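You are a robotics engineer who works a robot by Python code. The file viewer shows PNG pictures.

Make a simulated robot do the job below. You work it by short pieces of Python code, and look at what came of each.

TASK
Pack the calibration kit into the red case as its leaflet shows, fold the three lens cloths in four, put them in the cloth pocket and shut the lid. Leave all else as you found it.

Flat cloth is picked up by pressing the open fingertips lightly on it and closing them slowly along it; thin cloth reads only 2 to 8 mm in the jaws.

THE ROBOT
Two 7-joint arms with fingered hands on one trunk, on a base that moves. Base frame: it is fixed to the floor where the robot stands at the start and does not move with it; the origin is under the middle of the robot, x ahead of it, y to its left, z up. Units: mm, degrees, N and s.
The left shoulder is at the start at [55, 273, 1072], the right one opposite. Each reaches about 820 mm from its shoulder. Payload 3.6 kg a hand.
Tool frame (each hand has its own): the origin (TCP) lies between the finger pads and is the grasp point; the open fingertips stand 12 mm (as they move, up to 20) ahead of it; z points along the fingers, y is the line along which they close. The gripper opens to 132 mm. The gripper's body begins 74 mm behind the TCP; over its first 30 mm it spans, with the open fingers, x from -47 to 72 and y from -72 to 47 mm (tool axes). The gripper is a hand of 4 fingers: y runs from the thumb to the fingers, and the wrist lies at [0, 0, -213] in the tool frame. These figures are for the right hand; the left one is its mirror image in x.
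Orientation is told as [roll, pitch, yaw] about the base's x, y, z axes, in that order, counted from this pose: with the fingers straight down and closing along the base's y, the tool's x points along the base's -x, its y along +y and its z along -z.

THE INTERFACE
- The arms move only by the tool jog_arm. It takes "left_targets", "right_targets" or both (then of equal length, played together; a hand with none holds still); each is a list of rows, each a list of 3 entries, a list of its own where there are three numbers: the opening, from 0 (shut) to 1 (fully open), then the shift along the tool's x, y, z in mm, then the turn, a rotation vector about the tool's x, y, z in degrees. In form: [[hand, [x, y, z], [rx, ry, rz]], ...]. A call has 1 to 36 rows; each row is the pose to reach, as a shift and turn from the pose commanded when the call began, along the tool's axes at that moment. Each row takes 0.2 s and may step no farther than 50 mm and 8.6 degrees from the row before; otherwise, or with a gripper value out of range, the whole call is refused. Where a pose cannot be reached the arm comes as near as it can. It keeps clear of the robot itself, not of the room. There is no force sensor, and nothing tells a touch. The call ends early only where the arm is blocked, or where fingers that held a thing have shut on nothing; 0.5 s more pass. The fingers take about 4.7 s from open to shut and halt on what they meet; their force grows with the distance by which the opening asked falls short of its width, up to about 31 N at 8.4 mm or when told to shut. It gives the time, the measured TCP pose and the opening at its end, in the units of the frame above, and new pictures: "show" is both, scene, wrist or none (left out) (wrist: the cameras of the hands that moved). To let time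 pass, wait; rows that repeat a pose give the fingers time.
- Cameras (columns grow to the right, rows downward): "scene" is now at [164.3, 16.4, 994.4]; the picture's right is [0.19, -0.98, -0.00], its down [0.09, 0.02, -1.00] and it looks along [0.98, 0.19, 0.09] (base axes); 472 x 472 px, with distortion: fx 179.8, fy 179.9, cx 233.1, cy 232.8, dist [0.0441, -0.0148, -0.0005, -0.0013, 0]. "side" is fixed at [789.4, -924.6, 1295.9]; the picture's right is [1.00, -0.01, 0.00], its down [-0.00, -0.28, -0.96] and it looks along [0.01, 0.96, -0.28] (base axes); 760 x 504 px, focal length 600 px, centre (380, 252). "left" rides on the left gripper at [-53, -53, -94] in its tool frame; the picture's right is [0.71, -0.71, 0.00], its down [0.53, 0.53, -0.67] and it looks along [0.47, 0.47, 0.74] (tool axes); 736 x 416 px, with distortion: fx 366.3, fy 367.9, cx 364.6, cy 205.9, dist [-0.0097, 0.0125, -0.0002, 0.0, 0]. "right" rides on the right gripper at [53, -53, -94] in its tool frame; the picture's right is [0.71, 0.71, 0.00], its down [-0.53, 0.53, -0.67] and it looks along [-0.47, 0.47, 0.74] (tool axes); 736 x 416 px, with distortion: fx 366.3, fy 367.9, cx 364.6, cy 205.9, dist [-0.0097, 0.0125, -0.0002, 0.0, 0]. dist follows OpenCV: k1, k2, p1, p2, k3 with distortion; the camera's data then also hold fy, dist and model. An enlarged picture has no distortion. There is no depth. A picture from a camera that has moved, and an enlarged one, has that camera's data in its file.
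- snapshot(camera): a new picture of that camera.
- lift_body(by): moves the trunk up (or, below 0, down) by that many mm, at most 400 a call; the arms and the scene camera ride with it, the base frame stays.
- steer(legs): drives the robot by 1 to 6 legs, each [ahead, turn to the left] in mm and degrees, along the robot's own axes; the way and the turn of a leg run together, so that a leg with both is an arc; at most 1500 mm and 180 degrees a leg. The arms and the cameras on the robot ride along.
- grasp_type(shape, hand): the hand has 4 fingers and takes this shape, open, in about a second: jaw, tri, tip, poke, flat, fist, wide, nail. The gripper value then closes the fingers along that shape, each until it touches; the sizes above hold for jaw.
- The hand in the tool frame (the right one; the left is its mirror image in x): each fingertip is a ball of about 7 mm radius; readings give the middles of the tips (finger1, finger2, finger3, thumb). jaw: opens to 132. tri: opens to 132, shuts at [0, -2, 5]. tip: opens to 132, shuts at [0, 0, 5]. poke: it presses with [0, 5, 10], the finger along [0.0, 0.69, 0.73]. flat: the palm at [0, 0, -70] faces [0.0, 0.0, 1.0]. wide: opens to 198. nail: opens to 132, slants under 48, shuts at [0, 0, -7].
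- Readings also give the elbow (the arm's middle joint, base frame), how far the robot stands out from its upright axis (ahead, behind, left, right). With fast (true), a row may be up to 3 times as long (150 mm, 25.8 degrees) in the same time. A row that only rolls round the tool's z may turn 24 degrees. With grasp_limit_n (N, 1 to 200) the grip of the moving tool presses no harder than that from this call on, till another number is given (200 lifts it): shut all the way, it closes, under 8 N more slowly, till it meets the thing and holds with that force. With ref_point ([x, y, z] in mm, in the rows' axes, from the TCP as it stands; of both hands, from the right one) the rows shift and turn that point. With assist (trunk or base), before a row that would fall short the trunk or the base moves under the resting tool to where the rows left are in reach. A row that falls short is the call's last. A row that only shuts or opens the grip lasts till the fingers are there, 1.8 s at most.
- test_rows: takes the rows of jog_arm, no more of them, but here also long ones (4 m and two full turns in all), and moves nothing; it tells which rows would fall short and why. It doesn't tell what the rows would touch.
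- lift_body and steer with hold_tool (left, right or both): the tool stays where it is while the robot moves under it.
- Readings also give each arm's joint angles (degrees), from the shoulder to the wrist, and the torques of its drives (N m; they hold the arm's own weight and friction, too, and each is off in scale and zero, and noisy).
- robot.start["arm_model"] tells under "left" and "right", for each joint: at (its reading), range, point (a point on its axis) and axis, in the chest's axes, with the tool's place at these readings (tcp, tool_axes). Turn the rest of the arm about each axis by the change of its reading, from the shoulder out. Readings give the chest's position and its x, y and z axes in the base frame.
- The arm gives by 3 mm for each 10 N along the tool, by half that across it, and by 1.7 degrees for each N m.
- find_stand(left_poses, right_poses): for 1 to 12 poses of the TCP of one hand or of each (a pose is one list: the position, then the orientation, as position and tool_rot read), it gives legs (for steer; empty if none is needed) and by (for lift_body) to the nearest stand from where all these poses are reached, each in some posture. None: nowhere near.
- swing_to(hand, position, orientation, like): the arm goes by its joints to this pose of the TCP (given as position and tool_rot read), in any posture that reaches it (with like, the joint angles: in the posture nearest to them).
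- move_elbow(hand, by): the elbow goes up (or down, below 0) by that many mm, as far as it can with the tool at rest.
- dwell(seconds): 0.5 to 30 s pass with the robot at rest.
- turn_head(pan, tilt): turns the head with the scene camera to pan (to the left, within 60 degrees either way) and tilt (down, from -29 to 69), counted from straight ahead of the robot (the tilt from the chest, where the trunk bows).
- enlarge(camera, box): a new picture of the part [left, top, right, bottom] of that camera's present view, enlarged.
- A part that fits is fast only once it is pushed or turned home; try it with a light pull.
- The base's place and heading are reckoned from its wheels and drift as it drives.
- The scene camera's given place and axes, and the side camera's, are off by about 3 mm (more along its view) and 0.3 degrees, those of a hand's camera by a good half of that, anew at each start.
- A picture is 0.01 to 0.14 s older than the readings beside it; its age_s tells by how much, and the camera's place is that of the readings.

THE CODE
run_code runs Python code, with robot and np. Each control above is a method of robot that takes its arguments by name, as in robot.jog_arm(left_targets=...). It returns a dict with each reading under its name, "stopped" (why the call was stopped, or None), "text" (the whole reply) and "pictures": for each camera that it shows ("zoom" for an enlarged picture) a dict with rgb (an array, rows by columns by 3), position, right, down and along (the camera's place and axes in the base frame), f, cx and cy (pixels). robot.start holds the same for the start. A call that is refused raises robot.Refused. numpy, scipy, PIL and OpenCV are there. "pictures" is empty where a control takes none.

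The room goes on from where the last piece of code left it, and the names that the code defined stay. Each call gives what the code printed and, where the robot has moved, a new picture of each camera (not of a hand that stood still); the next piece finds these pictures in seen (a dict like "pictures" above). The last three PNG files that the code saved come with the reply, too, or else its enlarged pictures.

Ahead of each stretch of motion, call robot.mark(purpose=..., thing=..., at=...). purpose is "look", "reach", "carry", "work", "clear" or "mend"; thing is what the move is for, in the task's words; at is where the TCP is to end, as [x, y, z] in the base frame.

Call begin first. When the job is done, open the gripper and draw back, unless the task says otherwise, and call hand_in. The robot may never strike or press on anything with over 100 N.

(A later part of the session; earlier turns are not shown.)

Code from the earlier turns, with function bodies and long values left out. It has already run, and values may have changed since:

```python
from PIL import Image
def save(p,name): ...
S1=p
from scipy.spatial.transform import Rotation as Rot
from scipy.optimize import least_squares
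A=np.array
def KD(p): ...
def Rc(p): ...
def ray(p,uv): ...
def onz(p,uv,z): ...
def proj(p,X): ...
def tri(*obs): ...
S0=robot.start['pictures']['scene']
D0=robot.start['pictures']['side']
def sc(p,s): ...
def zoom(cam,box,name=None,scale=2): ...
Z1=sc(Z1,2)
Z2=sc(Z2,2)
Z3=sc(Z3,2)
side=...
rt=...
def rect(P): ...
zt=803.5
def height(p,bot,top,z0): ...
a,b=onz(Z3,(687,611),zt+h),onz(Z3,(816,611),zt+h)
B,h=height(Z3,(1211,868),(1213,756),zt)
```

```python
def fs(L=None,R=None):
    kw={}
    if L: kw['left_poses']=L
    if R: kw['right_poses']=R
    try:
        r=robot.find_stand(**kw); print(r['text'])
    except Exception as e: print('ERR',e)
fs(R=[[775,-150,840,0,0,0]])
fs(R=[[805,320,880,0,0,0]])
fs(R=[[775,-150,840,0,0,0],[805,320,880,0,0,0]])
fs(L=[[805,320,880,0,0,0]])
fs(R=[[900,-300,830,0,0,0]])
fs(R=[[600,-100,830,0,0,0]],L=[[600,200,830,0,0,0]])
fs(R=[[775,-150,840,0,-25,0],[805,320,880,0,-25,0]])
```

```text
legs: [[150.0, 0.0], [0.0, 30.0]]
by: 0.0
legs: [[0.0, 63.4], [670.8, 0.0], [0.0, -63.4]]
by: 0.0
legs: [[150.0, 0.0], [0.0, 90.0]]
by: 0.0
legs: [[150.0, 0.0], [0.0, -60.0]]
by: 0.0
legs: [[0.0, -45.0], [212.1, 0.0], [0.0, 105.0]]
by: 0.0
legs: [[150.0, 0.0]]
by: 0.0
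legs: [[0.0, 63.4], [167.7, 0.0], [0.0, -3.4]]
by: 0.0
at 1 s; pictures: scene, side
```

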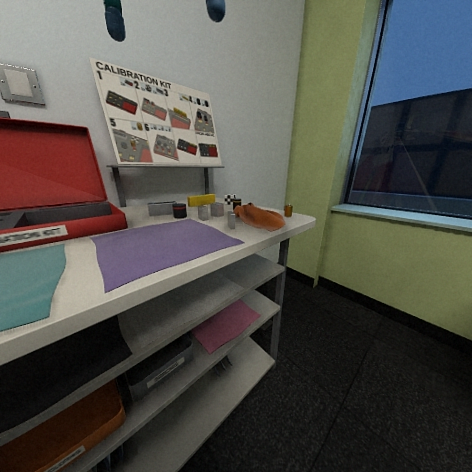

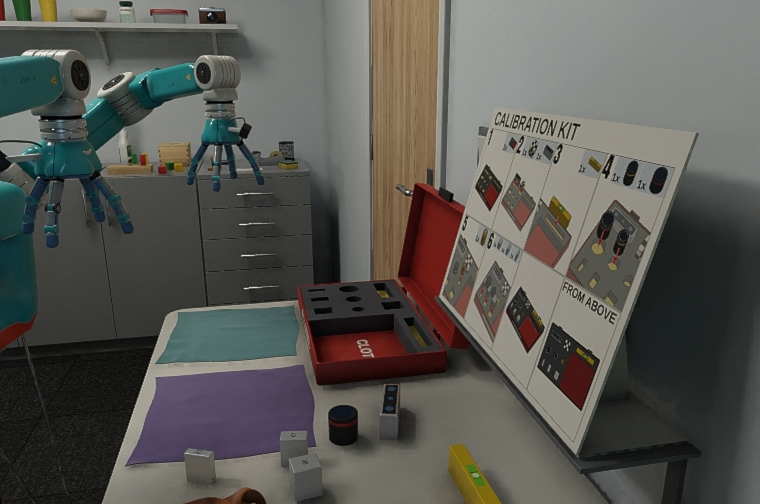

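```python
print('shelf',tri((S0,(273,260)),(D0,(436,299))),tri((S0,(398,260)),(D0,(582,468))))
print('leaf top',tri((S0,(277,191)),(D0,(495,108))),tri((S0,(372,190)),(D0,(697,132))))
print('lid top',tri((S0,(176,233)),(D0,(415,183))))
ZS=zoom('scene',[130,170,250,240],'b.png')
ZL=zoom('left',[560,100,736,416],'c.png',1.5)
robot.mark(purpose='look',thing='room between the base and the table',at=[351,-65,1085])
r=robot.turn_head(pan=0,tilt=65)
S2=r['pictures']['scene'];print({a:b for a,b in S2.items() if a!='rgb'})
save(sc(S2,2),'a.png')
```

```text
shelf (array([887.4,  -3.9, 950.9]), [np.float64(1.0), np.float64(1.0)]) (array([ 972.8, -463.8,  957. ]), [np.float64(3.7), np.float64(3.7)])
leaf top (array([ 964. ,  -28.3, 1252.3]), [np.float64(2.9), np.float64(2.9)]) (array([1048.4, -435.4, 1253.7]), [np.float64(1.0), np.float64(1.0)])
lid top (array([ 877.6,  403.1, 1067.7]), [np.float64(4.8), np.float64(4.8)])
{'position': array([139.1,  -0. , 890.3]), 'right': array([-0., -1.,  0.]), 'down': array([-0.91,  0.  , -0.42]), 'along': array([ 0.42, -0.  , -0.91]), 'f': 179.8, 'cx': 233.1, 'cy': 232.8, 'fy': 179.9, 'dist': array([ 0.04, -0.01, -0.  , -0.  ,  0.  ]), 'model': 'radial', 'age_s': 0.075}
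at 3 s; pictures: scene, side, b.png, c.png, a.png
```

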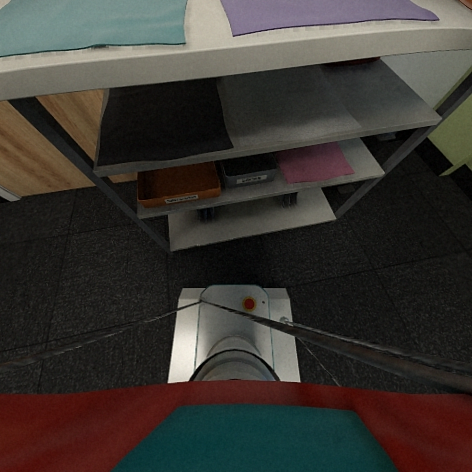

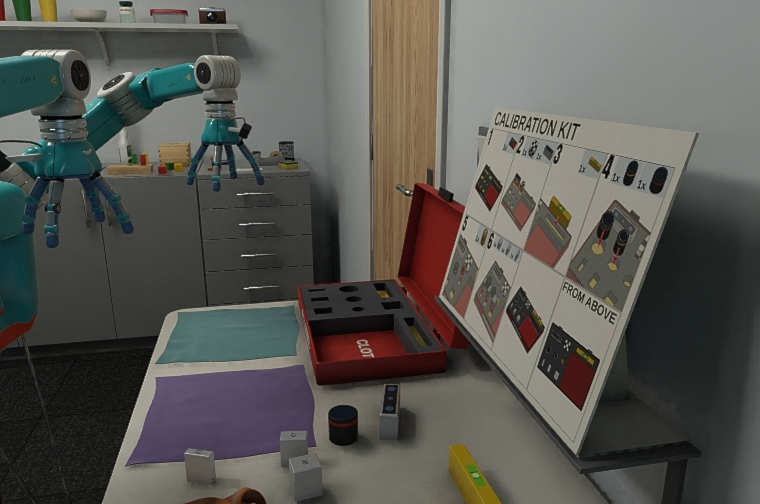

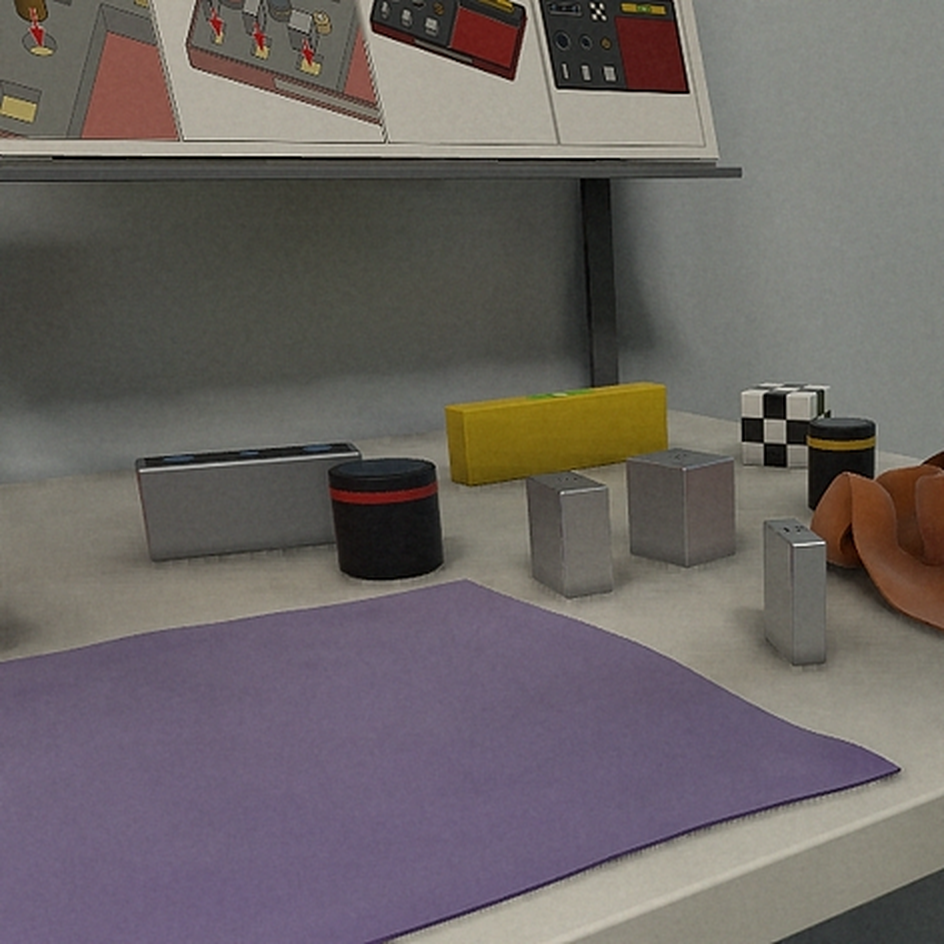

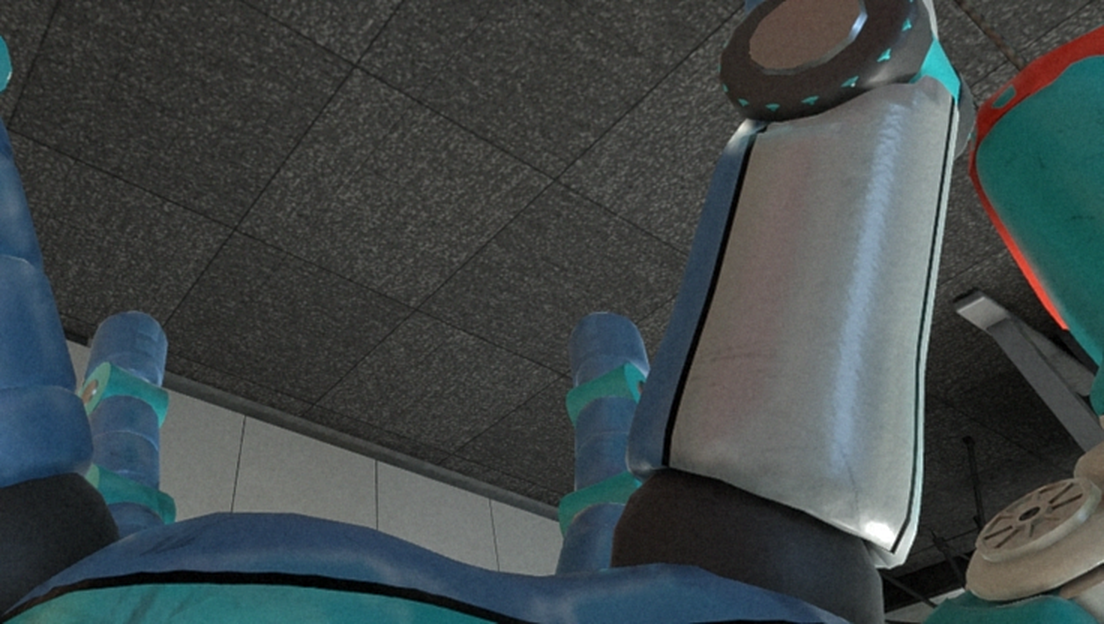

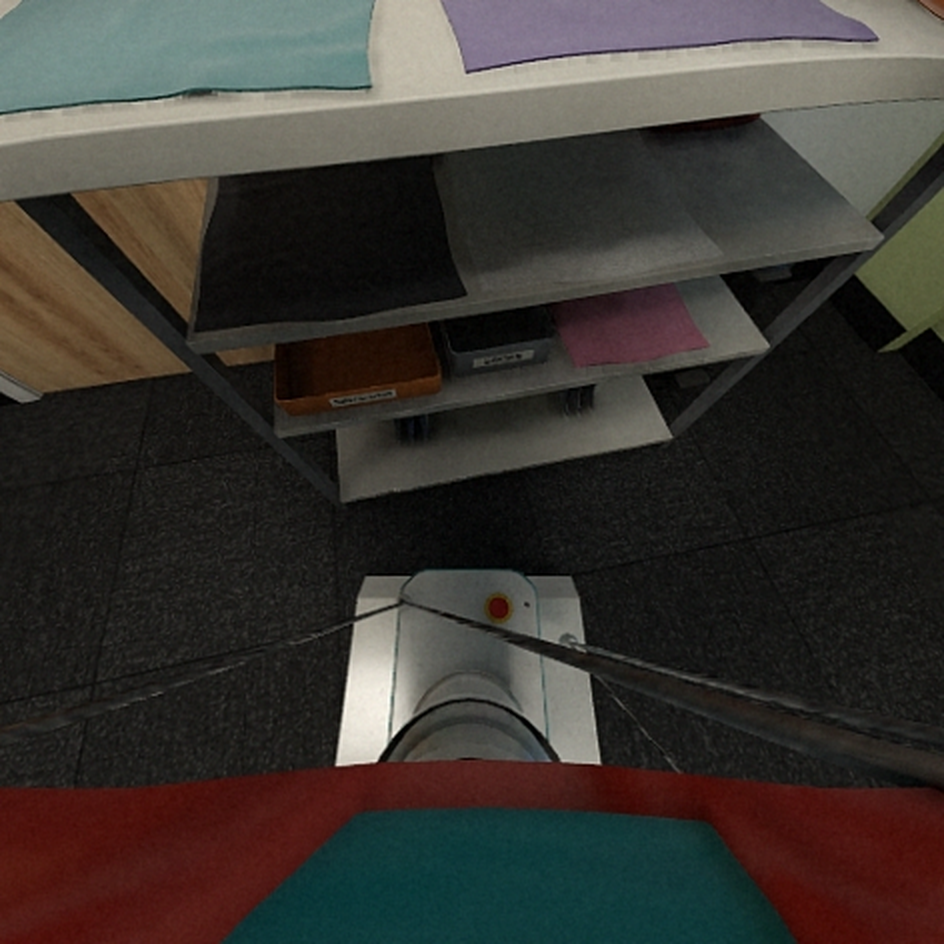

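```python
import time
S2x=sc(S2,2)
for z in (0,60,120): print(z,onz(S2x,(343,502),z),onz(S2x,(670,437),z))
for z in (100,200,300): print('base',z,onz(S2x,(365,576),z),onz(S2x,(573,576),z),onz(S2x,(470,570),z),onz(S2x,(337,765),z),onz(S2x,(600,765),z))
print('edge',onz(S2x,(100,130),805),onz(S2x,(470,92),805),onz(S2x,(800,62),805))
print('sh1',tri((S2x,(878,240)),(S1,(150+513/944*250,125+540/944*250))),'sh2',tri((S2x,(768,347)),(S1,(150+497/944*250,125+690/944*250))),'sh3',tri((S2x,(672,436)),(S1,(150+474/944*250,125+890/944*250))))
AM=robot.start['arm_model']
R00=np.diag([-1.,1,-1])
def rpy2R(o): return Rot.from_euler('xyz',o,degrees=True).as_matrix()@R00
def R2rpy(R): return Rot.from_matrix(R@R00).as_euler('xyz',degrees=True)
def rv(v): return Rot.from_rotvec(np.radians(v)).as_matrix()
def Rz(a): return rv([0,0,a])
def fk(h,q):
    m=AM[h]; R=np.eye(3); t=np.zeros(3); pts=[]; axs=[]
    for i in range(7):
        a=A(m['axis'][i]);a=a/np.linalg.norm(a); p=A(m['point'][i]); pts.append(R@p+t); axs.append(R@a)
        Ri=rv(a*(q[i]-m['at'][i])); t=R@(p-Ri@p)+t; R=R@Ri
    T=A(m['tool_axes']).T; u,s,vt=np.linalg.svd(T)
    return R@A(m['tcp'])+t,R@(u@vt),A(pts),A(axs)
st=robot.start
CH=(A(st['chest position']),A(st['chest axes']).T)
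for h in ('left','right'):
    p,R,pts,_=fk(h,st[h+'_joint angles']); print(CH[1]@p+CH[0],R2rpy(CH[1]@R),CH[1]@pts[3]+CH[0])
def ik(h,P,R,q0,ch=None,it=150,w=0.0):
    ch=ch or CH; P=ch[1].T@(A(P)-ch[0]); R=ch[1].T@R; q=A(q0,float); rg=A(AM[h]['range'])
    for k in range(it):
        p,Rr,pts,ax=fk(h,q); e=np.r_[P-p,200*Rot.from_matrix(R@Rr.T).as_rotvec()]
        if np.linalg.norm(e)<0.3: break
        J=np.vstack([np.cross(ax,p-pts).T,200*ax.T])
        dq=J.T@np.linalg.solve(J@J.T+100*np.eye(6),e); dq*=min(1,0.3/np.abs(dq).max())
        q=np.clip(q+np.degrees(dq),rg[:,0]+2,rg[:,1]-2)
    return q,np.linalg.norm(e)
def test(h,rows):
    r=robot.test_rows(**{h+'_targets':rows}); return r['text']
for dx in (200,250,300,350,400):
    print(dx,test('right',[[1,[-dx,-200,230],[0,0,0]]]))
```

```text
0 [448.42 319.03   0.  ] [ 640.16 -571.51    0.  ]
60 [427.57 297.53  60.  ] [ 606.39 -532.99   60.  ]
120 [406.73 276.03 120.  ] [ 572.62 -494.47  120.  ]
base 100 [249.62 213.   100.  ] [ 249.18 -225.47  100.  ] [260.93  -8.23 100.  ] [-60.39 221.17 100.  ] [ -61.22 -230.42  100.  ]
base 200 [235.63 186.05 200.  ] [ 235.25 -196.94  200.  ] [245.52  -7.19 200.  ] [-35.15 193.18 200.  ] [ -35.88 -201.27  200.  ]
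base 300 [221.65 159.1  300.  ] [ 221.32 -168.41  300.  ] [230.1   -6.15 300.  ] [ -9.9 165.2 300. ] [ -10.53 -172.11  300.  ]
edge [339.07 158.47 805.  ] [374.75  -2.14 805.  ] [ 407.6  -172.63  805.  ]
sh1 (array([ 606.3, -543.2,  574.3]), [np.float64(5.1), np.float64(5.1)]) sh2 (array([ 584.8, -520.6,  403.5]), [np.float64(4.4), np.float64(4.4)]) sh3 (array([ 590.3, -523.6,   87.3]), [np.float64(4.4), np.float64(4.4)])
[ 469.81  325.18 1087.86] [ 0.02  0.52 -0.15] [ 226.83  469.19 1245.59]
[ 350.12  -64.95 1085.83] [ 0.34 -0.03 -0.36] [ 303.45 -347.36 1247.87]
200 every row is in reach
right fingertips at the last pose, as now bent (base frame): [[477.0, -264.0, 850.0], [550.0, -192.0, 850.0], [621.0, -265.0, 850.0], [549.0, -337.0, 849.0]]
250 every row is in reach
right fingertips at the last pose, as now bent (base frame): [[527.0, -264.0, 850.0], [600.0, -192.0, 850.0], [671.0, -265.0, 850.0], [599.0, -337.0, 849.0]]
300 every row is in reach
right fingertips at the last pose, as now bent (base frame): [[577.0, -264.0, 850.0], [650.0, -193.0, 850.0], [721.0, -265.0, 850.0], [649.0, -338.0, 849.0]]
350 right hand would fall short: row 1 (row 1: the arm is stretched; short by 51.0 mm and 0.0 degrees; no clear posture reaches the last pose from here; it does with the base 100.0 mm ahead and 0.0 to the left; it does with the tool turned by [0.0, -30.0, 0.0] degrees about the base axes; with assist the robot looks for a place from which the rows are in reach)
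right fingertips at the last pose, as now bent (base frame): [[627.0, -265.0, 850.0], [700.0, -193.0, 850.0], [771.0, -265.0, 850.0], [699.0, -338.0, 850.0]]
400 right hand would fall short: row 1 (row 1: the arm is stretched; short by 115.0 mm and 0.0 degrees; no clear posture reaches the last pose from here; it does with the base 200.0 mm ahead and 0.0 to the left; with assist the robot looks for a place from which the rows are in reach)
right fingertips at the last pose, as now bent (base frame): [[677.0, -265.0, 850.0], [750.0, -193.0, 851.0], [821.0, -266.0, 850.0], [749.0, -338.0, 850.0]]
at 3 s; pictures: scene, side
```

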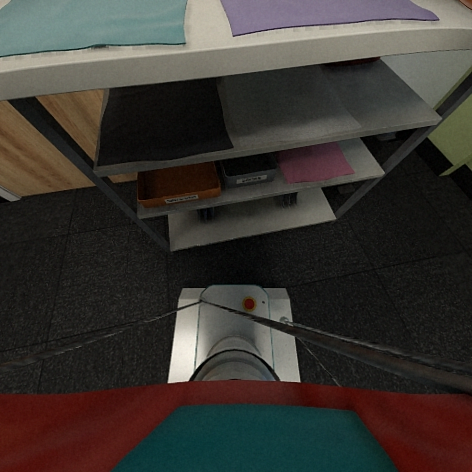

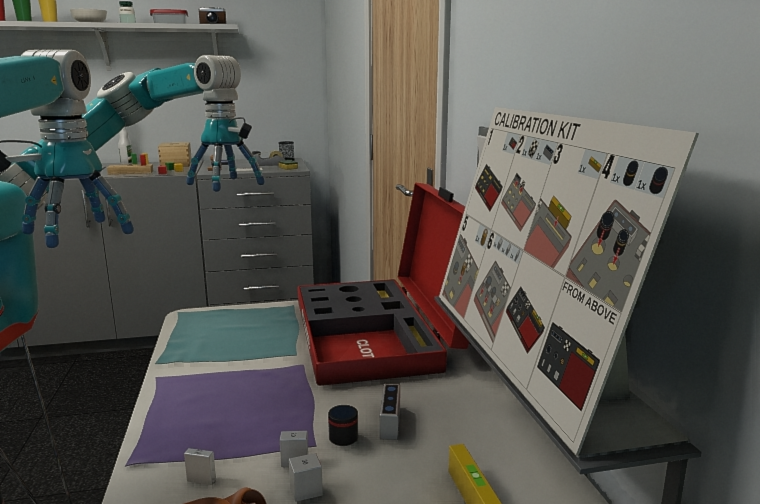

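```python
TH=11.0
def uv(u,v,z): return Rz(TH)@A([u,v,z],float)
def touv(P): return Rz(-TH)@A(P,float)
T={'camP':(849,161,865),'cubeP':(849,66,865),'levP':(865,-82,865),'LP':(776,184,865),'b12P':(706,190,865),'cam':(768,-292,835),'lev':(831,-484,835),'cube':(707,-555,835),'brass':(474,-601,835),'b12':(504,-378,835),'lensM':(616,-502,835)}
def chest_at(u,v,hd,dz):
    Rb=Rz(hd); return (uv(u,v,0)+Rb@(CH[0]+A([0,0,dz])),Rb@CH[1])
rng=np.random.default_rng(0)
def bestik(h,P,R,ch,q0,n=6):
    rg=A(AM[h]['range']);best=None
    for i in range(n):
        q,e=ik(h,P,R,q0 if i==0 else np.clip(q0+rng.normal(0,30,7),rg[:,0]+5,rg[:,1]-5),ch,it=60)
        m=np.minimum(q-rg[:,0],rg[:,1]-q).min()
        if e<1: return q,e,m
        if best is None or e<best[1]: best=(q,e,m)
    return best
qR=A(st['right_joint angles'])
for (u,v,h,dz) in [(120,-100,60,80),(140,-150,75,80),(170,-200,85,80),(120,-24,60,80),(130,-60,45,80)]:
    ch=chest_at(u,v,TH+h,dz); sh=ch[0]+ch[1]@A(AM['right']['point'][1]); print('stand',u,v,h,'shoulder',touv(sh))
    for k,t in T.items():
        P=uv(*t); q,e,m=bestik('right',P,rpy2R([0,0,TH]),ch,qR,3)
        print('   ',k,round(np.linalg.norm(P+A([0,0,213])-sh)),q.round(0),round(e,1),round(m))
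```

```text
stand 120 -100 60 shoulder [ 384.77 -188.   1150.25]
    camP 585 [ 81.  59. -90.  43. 107. -77. -32.] 0.0 38
    cubeP 534 [ 79.  79. -93.  69. 107. -70. -27.] 0.0 45
    levP 497 [  77.   99. -101.   82.  111.  -63.  -37.] 0.0 46
    LP 545 [ 84.  63. -92.  64. 104. -73. -14.] 0.1 42
    b12P 501 [ 87.  64. -93.  80. 101. -71.   1.] 0.1 44
    cam 410 [  87.  133. -126.  107.  101.  -51.  -48.] 0.0 14
    lev 545 [ 114.  140. -145.   62.  109.  -66.  -93.] 0.3 2
    cube 499 [  78.  145. -145.   82.  136.  -45. -111.] 11.1 2
    brass 435 [  43.  143. -145.  111.   42.   31.  -24.] 223.8 2
    b12 247 [  42.  145. -140.  142.   34.  -11.   -3.] 32.1 2
    lensM 403 [  53.  145. -141.  110.  148.  -23. -117.] 9.3 2
stand 140 -150 75 shoulder [ 418.53 -166.48 1150.25]
    camP 546 [ 78.  82. -96.  64. 111. -70. -21.] 0.0 45
    cubeP 495 [  79.   99. -102.   83.  110.  -63.  -21.] 0.0 45
    levP 460 [  85.  119. -117.   94.  110.  -58.  -34.] 0.1 28
    LP 506 [ 81.  83. -96.  79. 106. -68.  -6.] 0.0 47
    b12P 464 [ 84.  82. -96.  92. 101. -67.   9.] 0.0 48
    cam 385 [  66.  145. -127.  114.  110.  -36.  -53.] 0.9 2
    lev 530 [  87.  145. -145.   71.  134.  -51. -102.] 67.6 2
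    cube 495 [  65.  145. -145.   91.  162.  -34. -132.] 183.5 2
    brass 450 [ -28.   72. -145.  104.  -77.  -90.  134.] 0.2 2
    b12 250 [  38.  145. -145.  142.  -56.  -18.   84.] 144.3 2
    lensM 403 [   1.  109. -145.  114.   83.   55.  -30.] 0.2 2
stand 170 -200 85 shoulder [ 447.16 -167.86 1150.25]
    camP 524 [  78.   93. -101.   73.  114.  -65.  -16.] 0.0 46
    cubeP 471 [  82.  109. -110.   91.  110.  -59.  -16.] 0.2 37
    levP 433 [  91.  132. -123.  101.  103.  -60.  -27.] 0.0 15
    LP 487 [ 81.  92. -99.  85. 107. -65.  -0.] 0.0 48
    b12P 448 [ 84.  91. -99.  97. 101. -64.  14.] 0.1 47
    cam 359 [  49.  145. -131.  121.  127.  -20.  -63.] 6.8 2
    lev 508 [  70.  145. -145.   85.  158.  -39. -115.] 159.0 2
    cube 477 [ 168.  145.  115.    4.  153. -113.  168.] 423.4 2
    brass 446 [168.  63.   1. 135. 162. -24. 170.] 446.1 2
    b12 241 [  -7.   91. -145.  142.  -70.  -78.  110.] 65.8 2
    lensM 388 [ 87. 124. 121.  67. 162. -94. 170.] 426.4 2
stand 120 -24 60 shoulder [ 384.77 -112.   1150.25]
    camP 543 [ 80.  75. -92.  65. 107. -72. -27.] 0.0 43
    cubeP 502 [ 78.  91. -96.  80. 108. -66. -29.] 0.1 49
    levP 487 [  79.  108. -108.   86.  113.  -60.  -46.] 0.0 39
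    LP 496 [ 83.  77. -93.  82. 102. -69. -10.] 0.0 46
    b12P 447 [ 85.  78. -95.  97.  98. -68.   4.] 0.1 47
    cam 436 [  92.  141. -131.  100.  102.  -55.  -63.] 0.0 6
    lev 590 [ 135.  143. -145.   34.   97.  -77. -112.] 0.2 2
    cube 557 [  96.  145. -145.   60.  129.  -59. -120.] 89.7 2
    brass 507 [ -64.   10.   84.   88.   67.  -98. -125.] 0.3 2
    b12 309 [  45.  145. -145.  134.  134.   -5. -111.] 52.8 2
    lensM 465 [  63.  145. -145.   94.  158.  -32. -133.] 77.1 2
stand 130 -60 45 shoulder [ 362.97 -213.53 1150.25]
    camP 618 [ 87.  35. -90.  24. 106. -80. -40.] 10.1 22
    cubeP 565 [ 84.  57. -89.  54. 104. -76. -32.] 0.3 39
    levP 524 [ 79.  79. -91.  73. 105. -70. -38.] 0.0 45
    LP 578 [ 88.  40. -90.  47. 103. -77. -22.] 0.1 38
    b12P 535 [ 91.  44. -92.  68. 101. -74.  -5.] 0.0 41
    cam 425 [  76.  113. -109.  104.  104.  -52.  -47.] 0.2 34
    lev 550 [  87.  107. -144.   62.  146.  -52. -102.] 0.2 3
    cube 495 [ 100.  140. -138.   82.  109.  -59.  -94.] 0.1 7
    brass 416 [  53.  145. -145.  107.  162.  -23. -149.] 31.9 2
    b12 240 [  49.  145. -122.  142.   64.  -26.  -29.] 47.6 2
    lensM 397 [  71.  145. -128.  111.  109.  -40.  -83.] 0.8 2
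at 3 s; pictures: none, as the robot has not moved
```

```python
TH=11.7
robot.mark(purpose='reach',thing='checkered cube of the calibration kit',at=[790,-405,900])
r=robot.lift_body(by=90)
print(r['stopped'],r['chest position'],r['chest axes'],r['right_position'],r['trunk travel left (down, up)'])
r=robot.turn_head(pan=-45,tilt=22)
S3=r['pictures']['scene']
r=robot.steer(legs=[[112,0],[0,38]])
print(r['text'])
S4=r['pictures']['scene']
ZA=zoom('scene',[190,170,390,310],'a.png')
```

```text
None [8.9, 0.1, 1132.4] [[0.9994, 0.0, -0.0357], [0.0, 1.0, 0.0], [0.0357, 0.0, 0.9994]] [351.5, -64.3, 1173.9] [-409.0, 266.0]
time: 9.8
left_position: [292.1, 522.6, 1176.5]
left_tool_rot: [0.1, 0.4, 38.6]
left_grip_width: 131.9
left_shape: jaw
left_fingertips: [[-73.2, -0.1, 5.1], [0.1, 73.9, 5.8], [73.0, -0.5, 5.0], [-0.4, -72.8, 5.3]]
left_joint angles: [101.5, 69.0, -63.9, 83.2, -71.8, 113.8, -48.5]
left_joint torques: [12.4, 2.03, 5.33, -1.5, -0.02, -0.06, -0.03]
left_elbow: [31.1, 508.0, 1269.0]
right_position: [442.4, 143.8, 1174.4]
right_tool_rot: [0.4, 0.0, 38.5]
right_grip_width: 131.9
right_shape: jaw
right_fingertips: [[72.3, 0.3, 5.3], [0.4, 72.1, 5.0], [-72.0, 0.3, 5.5], [0.0, -72.5, 5.2]]
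right_joint angles: [105.6, 37.0, -50.1, 98.7, 113.8, -112.5, 3.2]
right_joint torques: [11.16, 5.17, 5.0, -0.73, -0.1, -0.09, -0.08]
right_elbow: [596.1, -69.9, 1266.0]
trunk travel left (down, up): [-409.0, 266.0]
robot x, y, heading: [128.9, -27.6, 38.9]
stands out: [550.0, 260.0, 540.0, 390.0]
chest position: [135.8, -21.3, 1132.5]
chest axes: [[0.7787, 0.6264, -0.035], [-0.6268, 0.7792, -0.0002], [0.0271, 0.0221, 0.9994]]
head pan, tilt: [-45.1, 21.9]
at 10 s; pictures: scene, right, left, side, a.png
```

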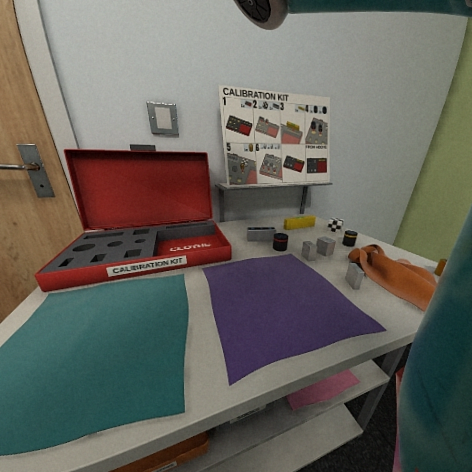

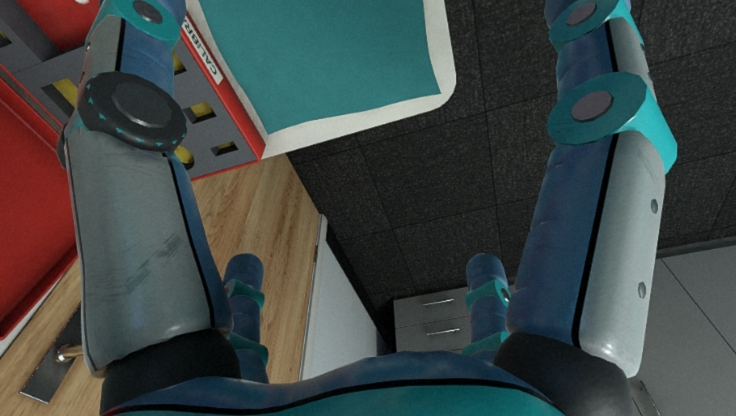

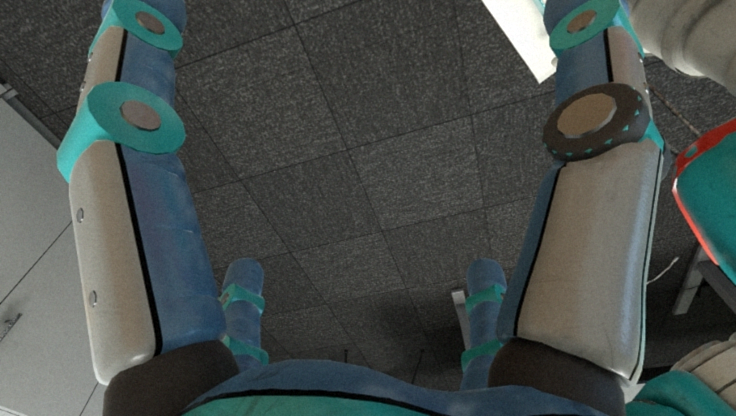

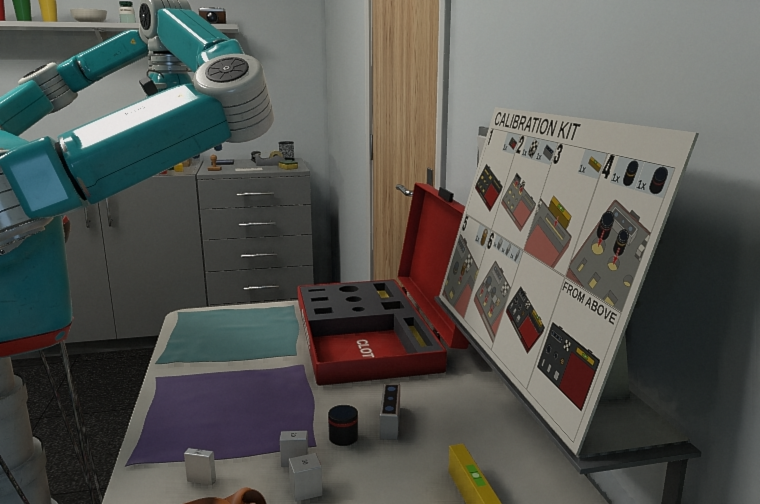

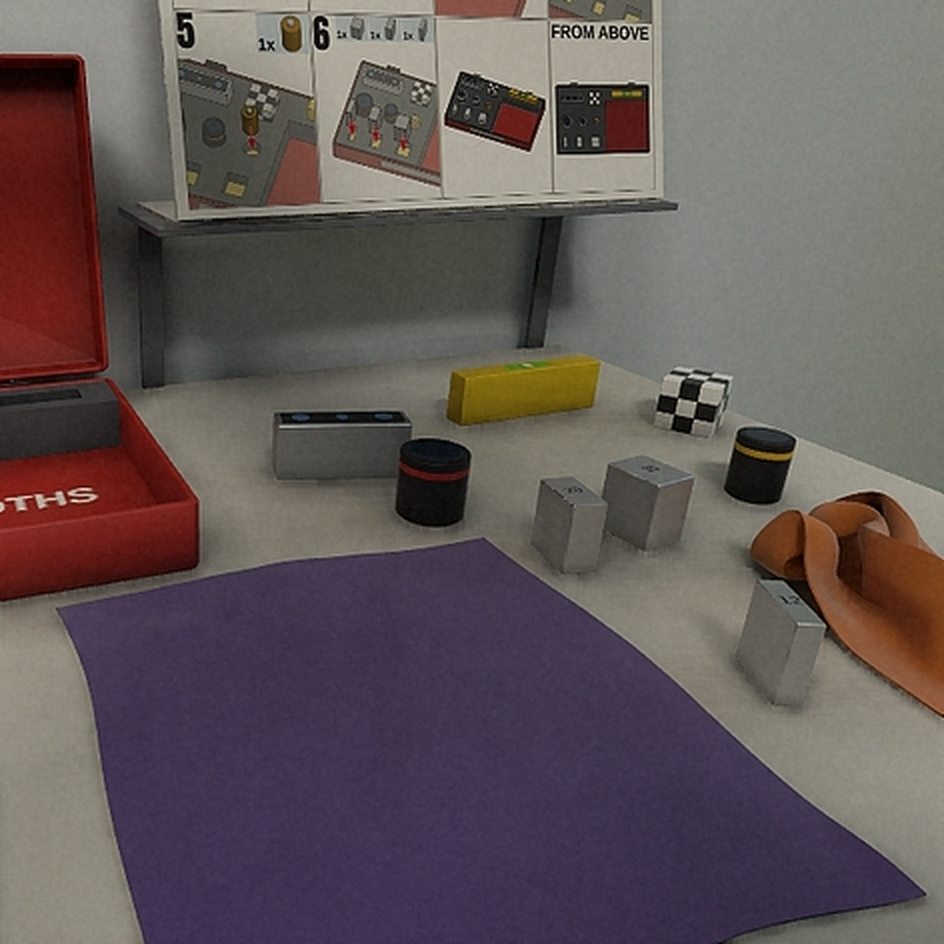

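```python
zt=804
for nm,q,ref in [('pur FL',(57,608),(659,42.7)),('pur FR',(484,538),(704,-208)),('pur NR',(926,895),(458,-242))]:
    print(nm,onz(ZA,q,zt+1),ref)
ZC=zoom('scene',[315,205,375,265],'a.png')
ZD=zoom('scene',[240,195,320,275],'b.png')
```

```text
pur FL [654.42  45.15 805.  ] (659, 42.7)
pur FR [ 701.12 -195.67  805.  ] (704, -208)
pur NR [ 457.17 -240.04  805.  ] (458, -242)
at 10 s; pictures: a.png, b.png
```

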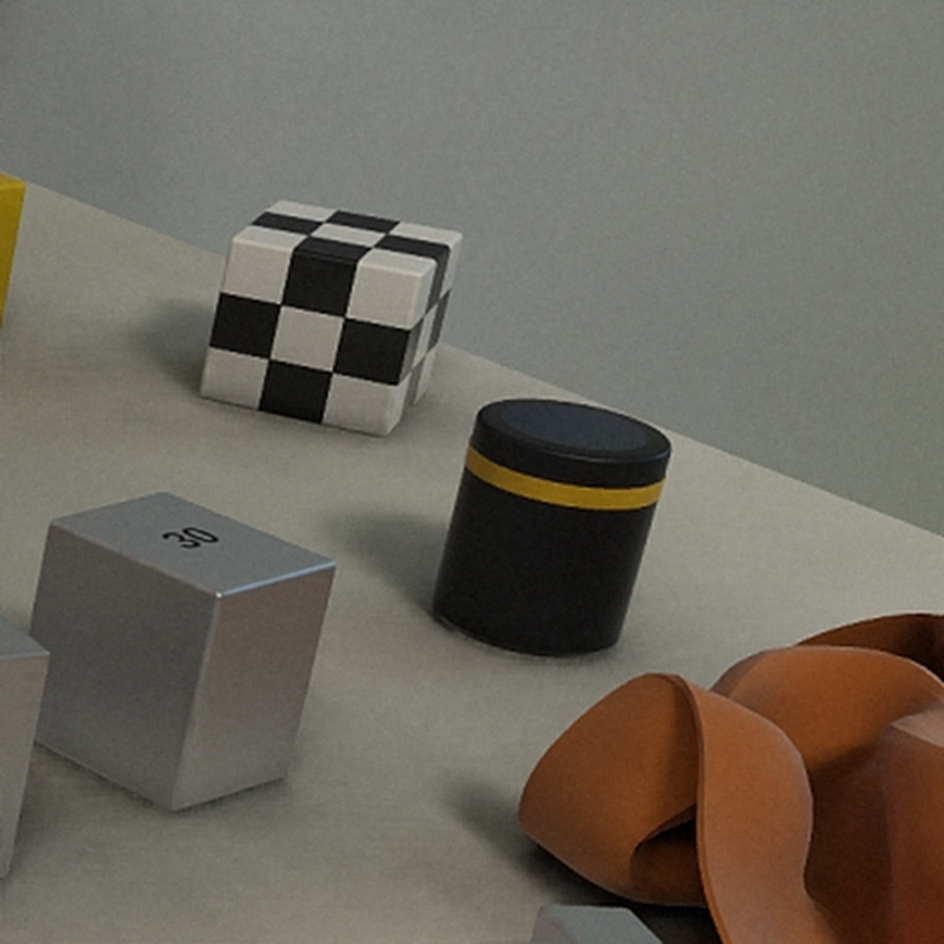

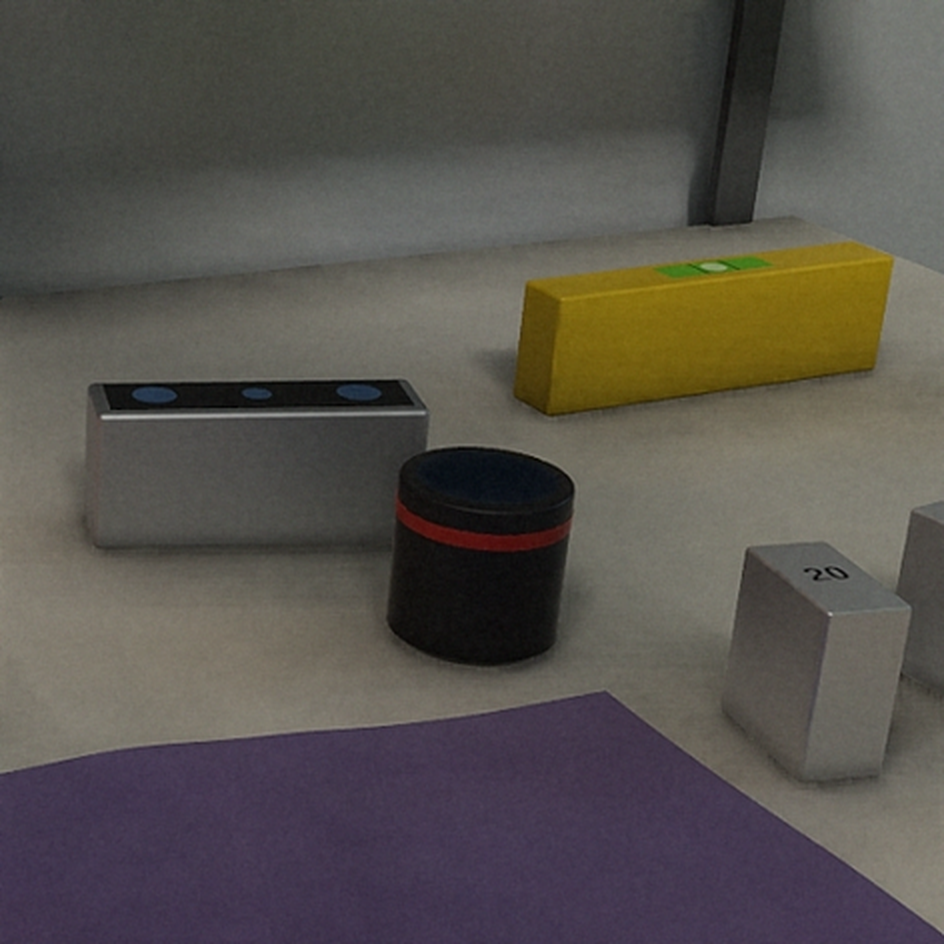

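```python
B,h=height(ZC,(388,436),(432,261),zt); print(B,h)
print('cube',rect([onz(ZC,q,zt+h) for q in [(233,237),(281,200),(463,232),(432,261)]]))
B,h=height(ZC,(525,652),(565,459),zt); a,b=onz(ZC,(476,418),zt+h),onz(ZC,(670,442),zt+h); print('lensM',h,(a+b)/2,np.linalg.norm(a-b))
B,h=height(ZD,(551,415),(560,297),zt); print('level',h,rect([onz(ZD,q,zt+h) for q in [(527,281),(852,241),(894,256),(560,297)]]))
B,h=height(ZD,(97,547),(100,417),zt); print('cam',h,rect([onz(ZD,q,zt+h) for q in [(88,383),(408,379),(430,412),(100,417)]]))
last={}; cmd={}; grip={'left':1.0,'right':1.0}
def upd(r):
    for k,v in r.items():
        if k not in('pictures','text'): last[k]=v
    return r
def pose(h): return A(last[h+'_position'],float),rpy2R(last[h+'_tool_rot'])
def sync():
    for h in('left','right'): cmd[h]=pose(h)
upd(r); sync()
def ang(Ra,Rb): return np.degrees(Rot.from_matrix(Ra.T@Rb).magnitude())
from scipy.spatial.transform import Slerp
def path(start,wps,v=40,w=7.5,blend=40,n=None,gs=0.042):
    """start=(P,R,g); wps list of (P,R,g) (None keeps); returns sampled list of (P,R,g)"""
    K=[start]
    for p,R,g in wps:
        p=K[-1][0] if p is None else A(p,float); R=K[-1][1] if R is None else (rpy2R(R) if np.ndim(R)==1 else R); g=K[-1][2] if g is None else g
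        K.append((p,R,g))
    L=[max(np.linalg.norm(b[0]-a[0]),ang(a[1],b[1])*v/w,abs(b[2]-a[2])/gs*v*0.8 if gs else 0,1e-3) for a,b in zip(K,K[1:])]
    S=np.r_[0,np.cumsum(L)]; s=np.linspace(0,S[-1],max(50,int(S[-1])))
    P=np.stack([np.interp(s,S,[k[0][i] for k in K]) for i in range(3)],1)
    if blend and len(K)>2:
        ds=s[1]-s[0]; m=min(int(blend/ds/2),len(s)//2-1)
        if m>0:
            Pp=np.vstack([2*P[0]-P[m:0:-1],P,2*P[-1]-P[-2:-m-2:-1]]); ker=np.ones(2*m+1)/(2*m+1)
            P=np.stack([np.convolve(Pp[:,i],ker,'valid') for i in range(3)],1)
    sl=Slerp(S,Rot.from_matrix([k[1] for k in K]))
    N=n or max(2,int(np.ceil(S[-1]/v))+(2 if S[-1]>2*v else 1))
    wt=np.ones(N)
    if N>=4: wt[0]=wt[-1]=0.35; wt[1]=wt[-2]=0.8
    t=np.cumsum(wt)/wt.sum()*S[-1]; t[-1]=S[-1]; t=np.minimum(t,S[-1])
    return [(A([np.interp(x,s,P[:,i]) for i in range(3)]),sl(x).as_matrix(),float(np.interp(x,S,[k[2] for k in K]))) for x in t]
def torows(base,smp):
    P0,R0=base
    return [[float(np.clip(g,0,1)),(R0.T@(p-P0)).round(2).tolist(),np.degrees(Rot.from_matrix(R0.T@R).as_rotvec()).round(3).tolist()] for p,R,g in smp]
def brief(h):
    print(h,'t',last['time'],'pos',last[h+'_position'],'rot',last[h+'_tool_rot'],'w',last[h+'_grip_width'],'q',last[h+'_joint angles'],'stopped',last['stopped'])
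def play(smps,base='meas',show='none',**kw):
    bs={h:(pose(h) if base=='meas' else cmd[h]) for h in smps}
    N=len(next(iter(smps.values())))
    for i in range(0,N,36):
        args={h+'_targets':torows(bs[h],s[i:i+36]) for h,s in smps.items()}
        if show!='none': args['show']=show
        r=upd(robot.jog_arm(**args,**kw))
        for h,s in smps.items():
            e=s[i:i+36][-1]; bs[h]=cmd[h]=(e[0],e[1]); grip[h]=e[2]
        if r['stopped']:
            print('STOPPED',r['stopped']); sync(); break
    for h in smps: brief(h)
    return r
def plan(h,wps,base='meas',**kw):
    b=pose(h) if base=='meas' else cmd[h]
    return path((b[0],b[1],grip[h]),wps,**kw)
def go(h,wps,base='meas',lim=None,**kw):
    return play({h:plan(h,wps,base,**kw)},base,**({'grasp_limit_n':lim} if lim else {}))
def chk(h,wps,**kw):
    s=plan(h,wps,**kw); s=s[-1::-int(np.ceil(len(s)/36))][::-1]
    t=robot.test_rows(**{h+'_targets':torows(pose(h),s)})['text']; print(len(s),t.split('\n')[0]); return 'every row' in t
def mk(p,t,at): robot.mark(purpose=p,thing=t,at=[float(round(x,1)) for x in at])
chk('right',[([700,-330,1000],[0,0,0],0.7),([790,-420,900],[0,0,-15],0.6)])
```

```text
[ 834.35 -427.51  804.  ] 41.63294539831065
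cube (array([ 855.4, -423.4,  845.6]), array([37.8, 37.8, 27.9, 39.3]), array([ -48. , -136.4,  131.9,   58.1]))
lensM 39.25805220988536 [ 743.21 -392.54  843.26] 31.910274472760186
level 38.659492172583214 (array([ 902.8, -311.6,  842.7]), array([128.1,  18.4, 128.6,  17.3]), array([ -76. , -164.9,  103.5,   13.5]))
cam 37.66820306844397 (array([ 806.2, -137.2,  841.7]), array([88.8, 25.4, 88. , 25.9]), array([-94.1, 174.7,  86.2,  -3.4]))
21 every row is in reach
at 10 s; pictures: scene, side
```

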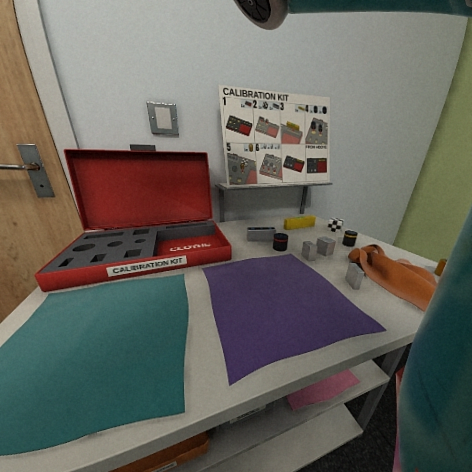

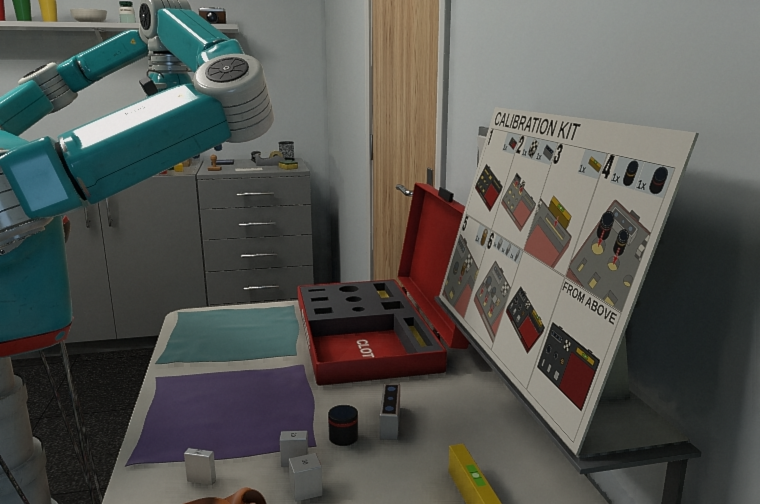

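```python
b=[onz(ZC,q,zt) for q in [(200,393),(388,436),(436,372)]]; print(b)
wps=[([720,-280,1010],[0,0,40],0.75),([846,-420,900],[0,0,42],0.62)]
if chk('right',wps,v=45):
    mk('reach','checkered cube',[846,-420,900])
    r=go('right',wps,v=45,blend=150)
    print(last['right_fingertips'])
```

```text
[array([ 864.33, -401.14,  804.  ]), array([ 834.35, -427.51,  804.  ]), array([ 871.43, -465.47,  804.  ])]
19 every row is in reach
right t 14.8 pos [845.9, -420.6, 902.0] rot [0.0, -0.1, 42.2] w 80.9 q [53.9, 102.1, -83.0, 61.4, 119.3, -70.1, -126.6] stopped None
[[46.8, 0.3, 4.9], [0.6, 47.2, 4.4], [-47.5, -0.4, 4.9], [0.0, -47.1, 5.6]]
at 15 s; pictures: scene, right, side
```

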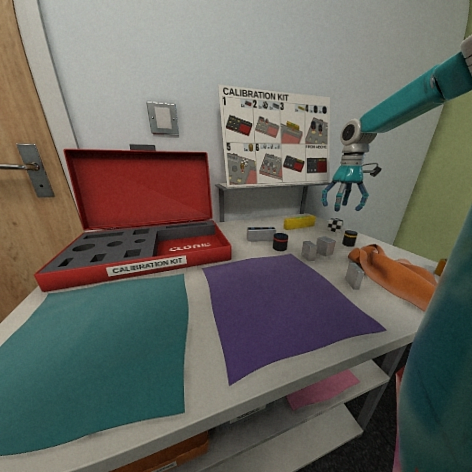

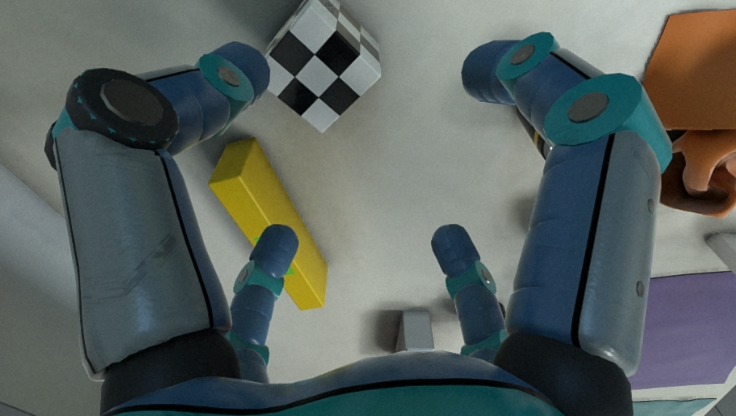

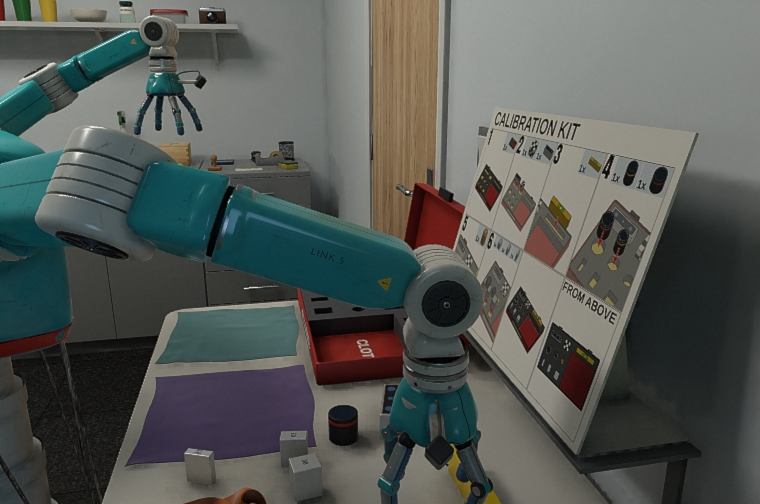

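```python
H1=seen['right']
ZH=zoom('right',[240,0,410,140],'a.png',2)
print({a:b for a,b in ZH.items() if a!='rgb'})
```

```text
{'position': array([ 842.1, -494.3,  996.2]), 'right': array([-1.  ,  0.05, -0.  ]), 'down': array([0.04, 0.74, 0.67]), 'along': array([ 0.03,  0.67, -0.74]), 'f': 2182.2, 'cx': 972.0, 'cy': 1222.6, 'age_s': 0.067}
at 15 s; pictures: a.png
```

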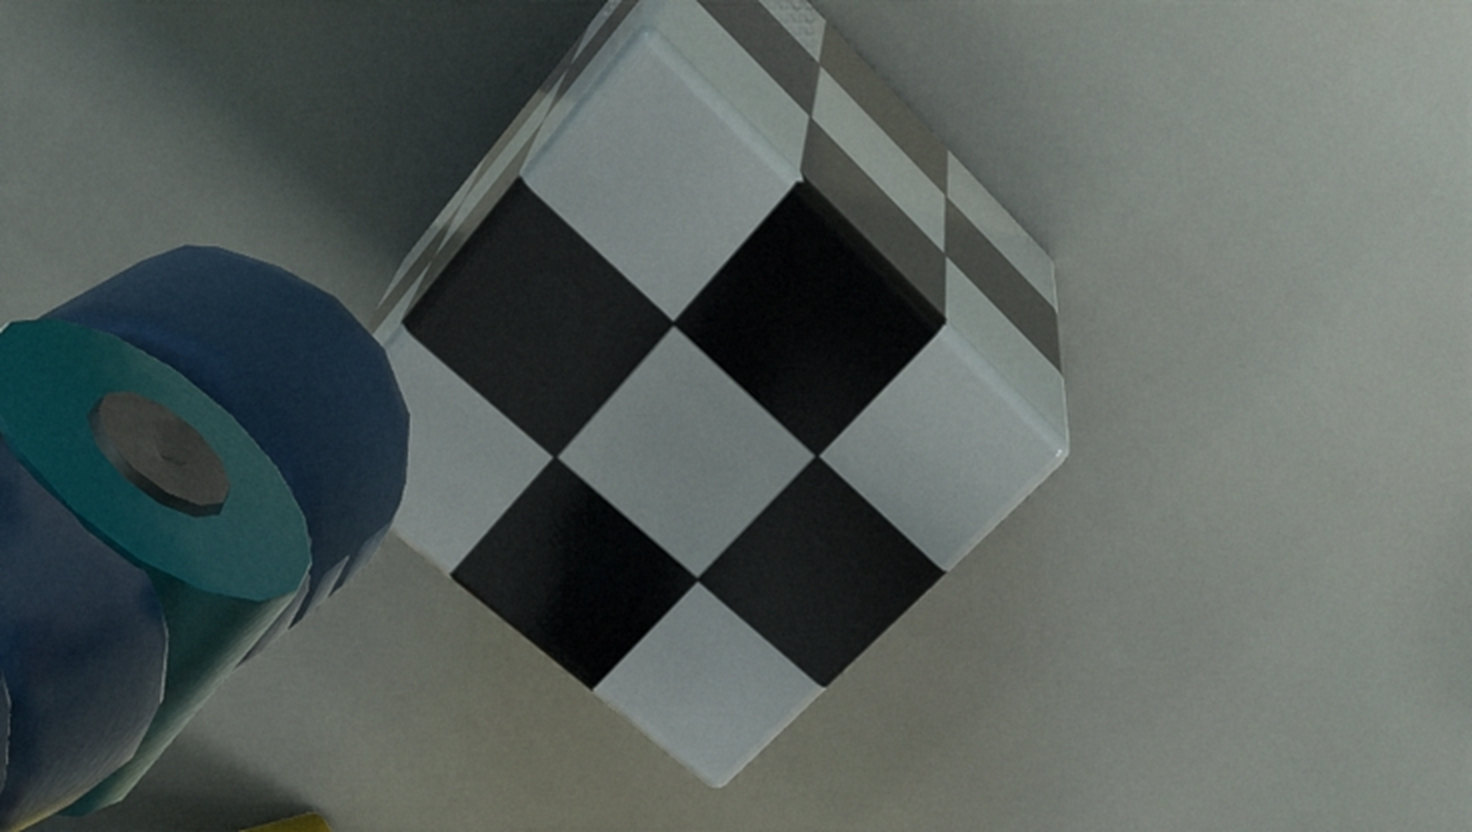

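```python
def fitpose(obs,x0,free=(0,1,2,5),verbose=True):
    """obs: list of (cam, X(n,3) object frame, uv(n,2)); x=[x,y,z,rx,ry,yaw]"""
    x0=A(x0,float); free=list(free)
    def full(f): x=x0.copy(); x[free]=f; return x
    def res(f):
        x=full(f); R=Rot.from_euler('xyz',x[3:],degrees=True).as_matrix()
        return np.concatenate([(proj(c,A(X,float)@R.T+x[:3])-A(q,float)).ravel() for c,X,q in obs])
    s=least_squares(res,x0[free]); x=full(s.x)
    if verbose: print('fit',x,'rms px',np.sqrt((s.fun**2).mean()).round(2))
    return x
s=40;a=s/6
Xc=[(-a,-a,0),(-a,a,0),(a,a,0),(a,-a,0),(-s/2,-a,-s/3),(-s/2,a,-s/3),(-s/2,-a,-2*s/3),(-s/2,a,-2*s/3),(s/2,-a,0),(s/2,a,0),(a,s/2,0),(-a,s/2,0)]
qc=[(674,324),(818,456),(698,579),(555,457),(810,118),(945,258),(820,67),(946,194),(450,575),(593,689),(825,688),(947,572)]
x=fitpose([(ZH,Xc,qc)],[860,-430,844,0,0,42])
x=fitpose([(ZH,Xc,qc)],[860,-430,844,0,0,42],range(6))
print(rect([onz(ZH,q,844) for q in qc[:4]]))
```

```text
fit [ 866.22 -430.79  840.58    0.      0.     42.71] rms px 2.11
fit [ 866.25 -430.59  840.34   -0.73    0.57   42.48] rms px 1.8
(array([ 865.7, -432. ,  844. ]), array([13.2, 13.2, 13.2, 13.2]), array([ 132.8,   42.1,  -47.3, -137.9]))
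at 15 s; pictures: none, as the robot has not moved
```

```python
G=[866,-431.3,838.5]
wps=[([G[0],G[1],868],[0,0,42.5],0.5),(G,None,0.44)]
if chk('right',wps,v=20):
    mk('reach','checkered cube',G)
    r=go('right',wps,v=20,blend=20)
    print(last['right_fingertips'])
    ZH2=zoom('right',[240,60,500,300],'a.png',2)
```

```text
6 every row is in reach
right t 16.5 pos [866.2, -430.6, 838.3] rot [0.0, -0.1, 42.3] w 58.2 q [50.5, 91.2, -87.8, 46.5, 126.0, -65.9, -134.7] stopped None
[[35.2, 1.2, 4.9], [-0.3, 36.4, 4.9], [-36.5, 0.2, 5.5], [0.0, -35.6, 4.7]]
at 17 s; pictures: scene, right, side, a.png
```

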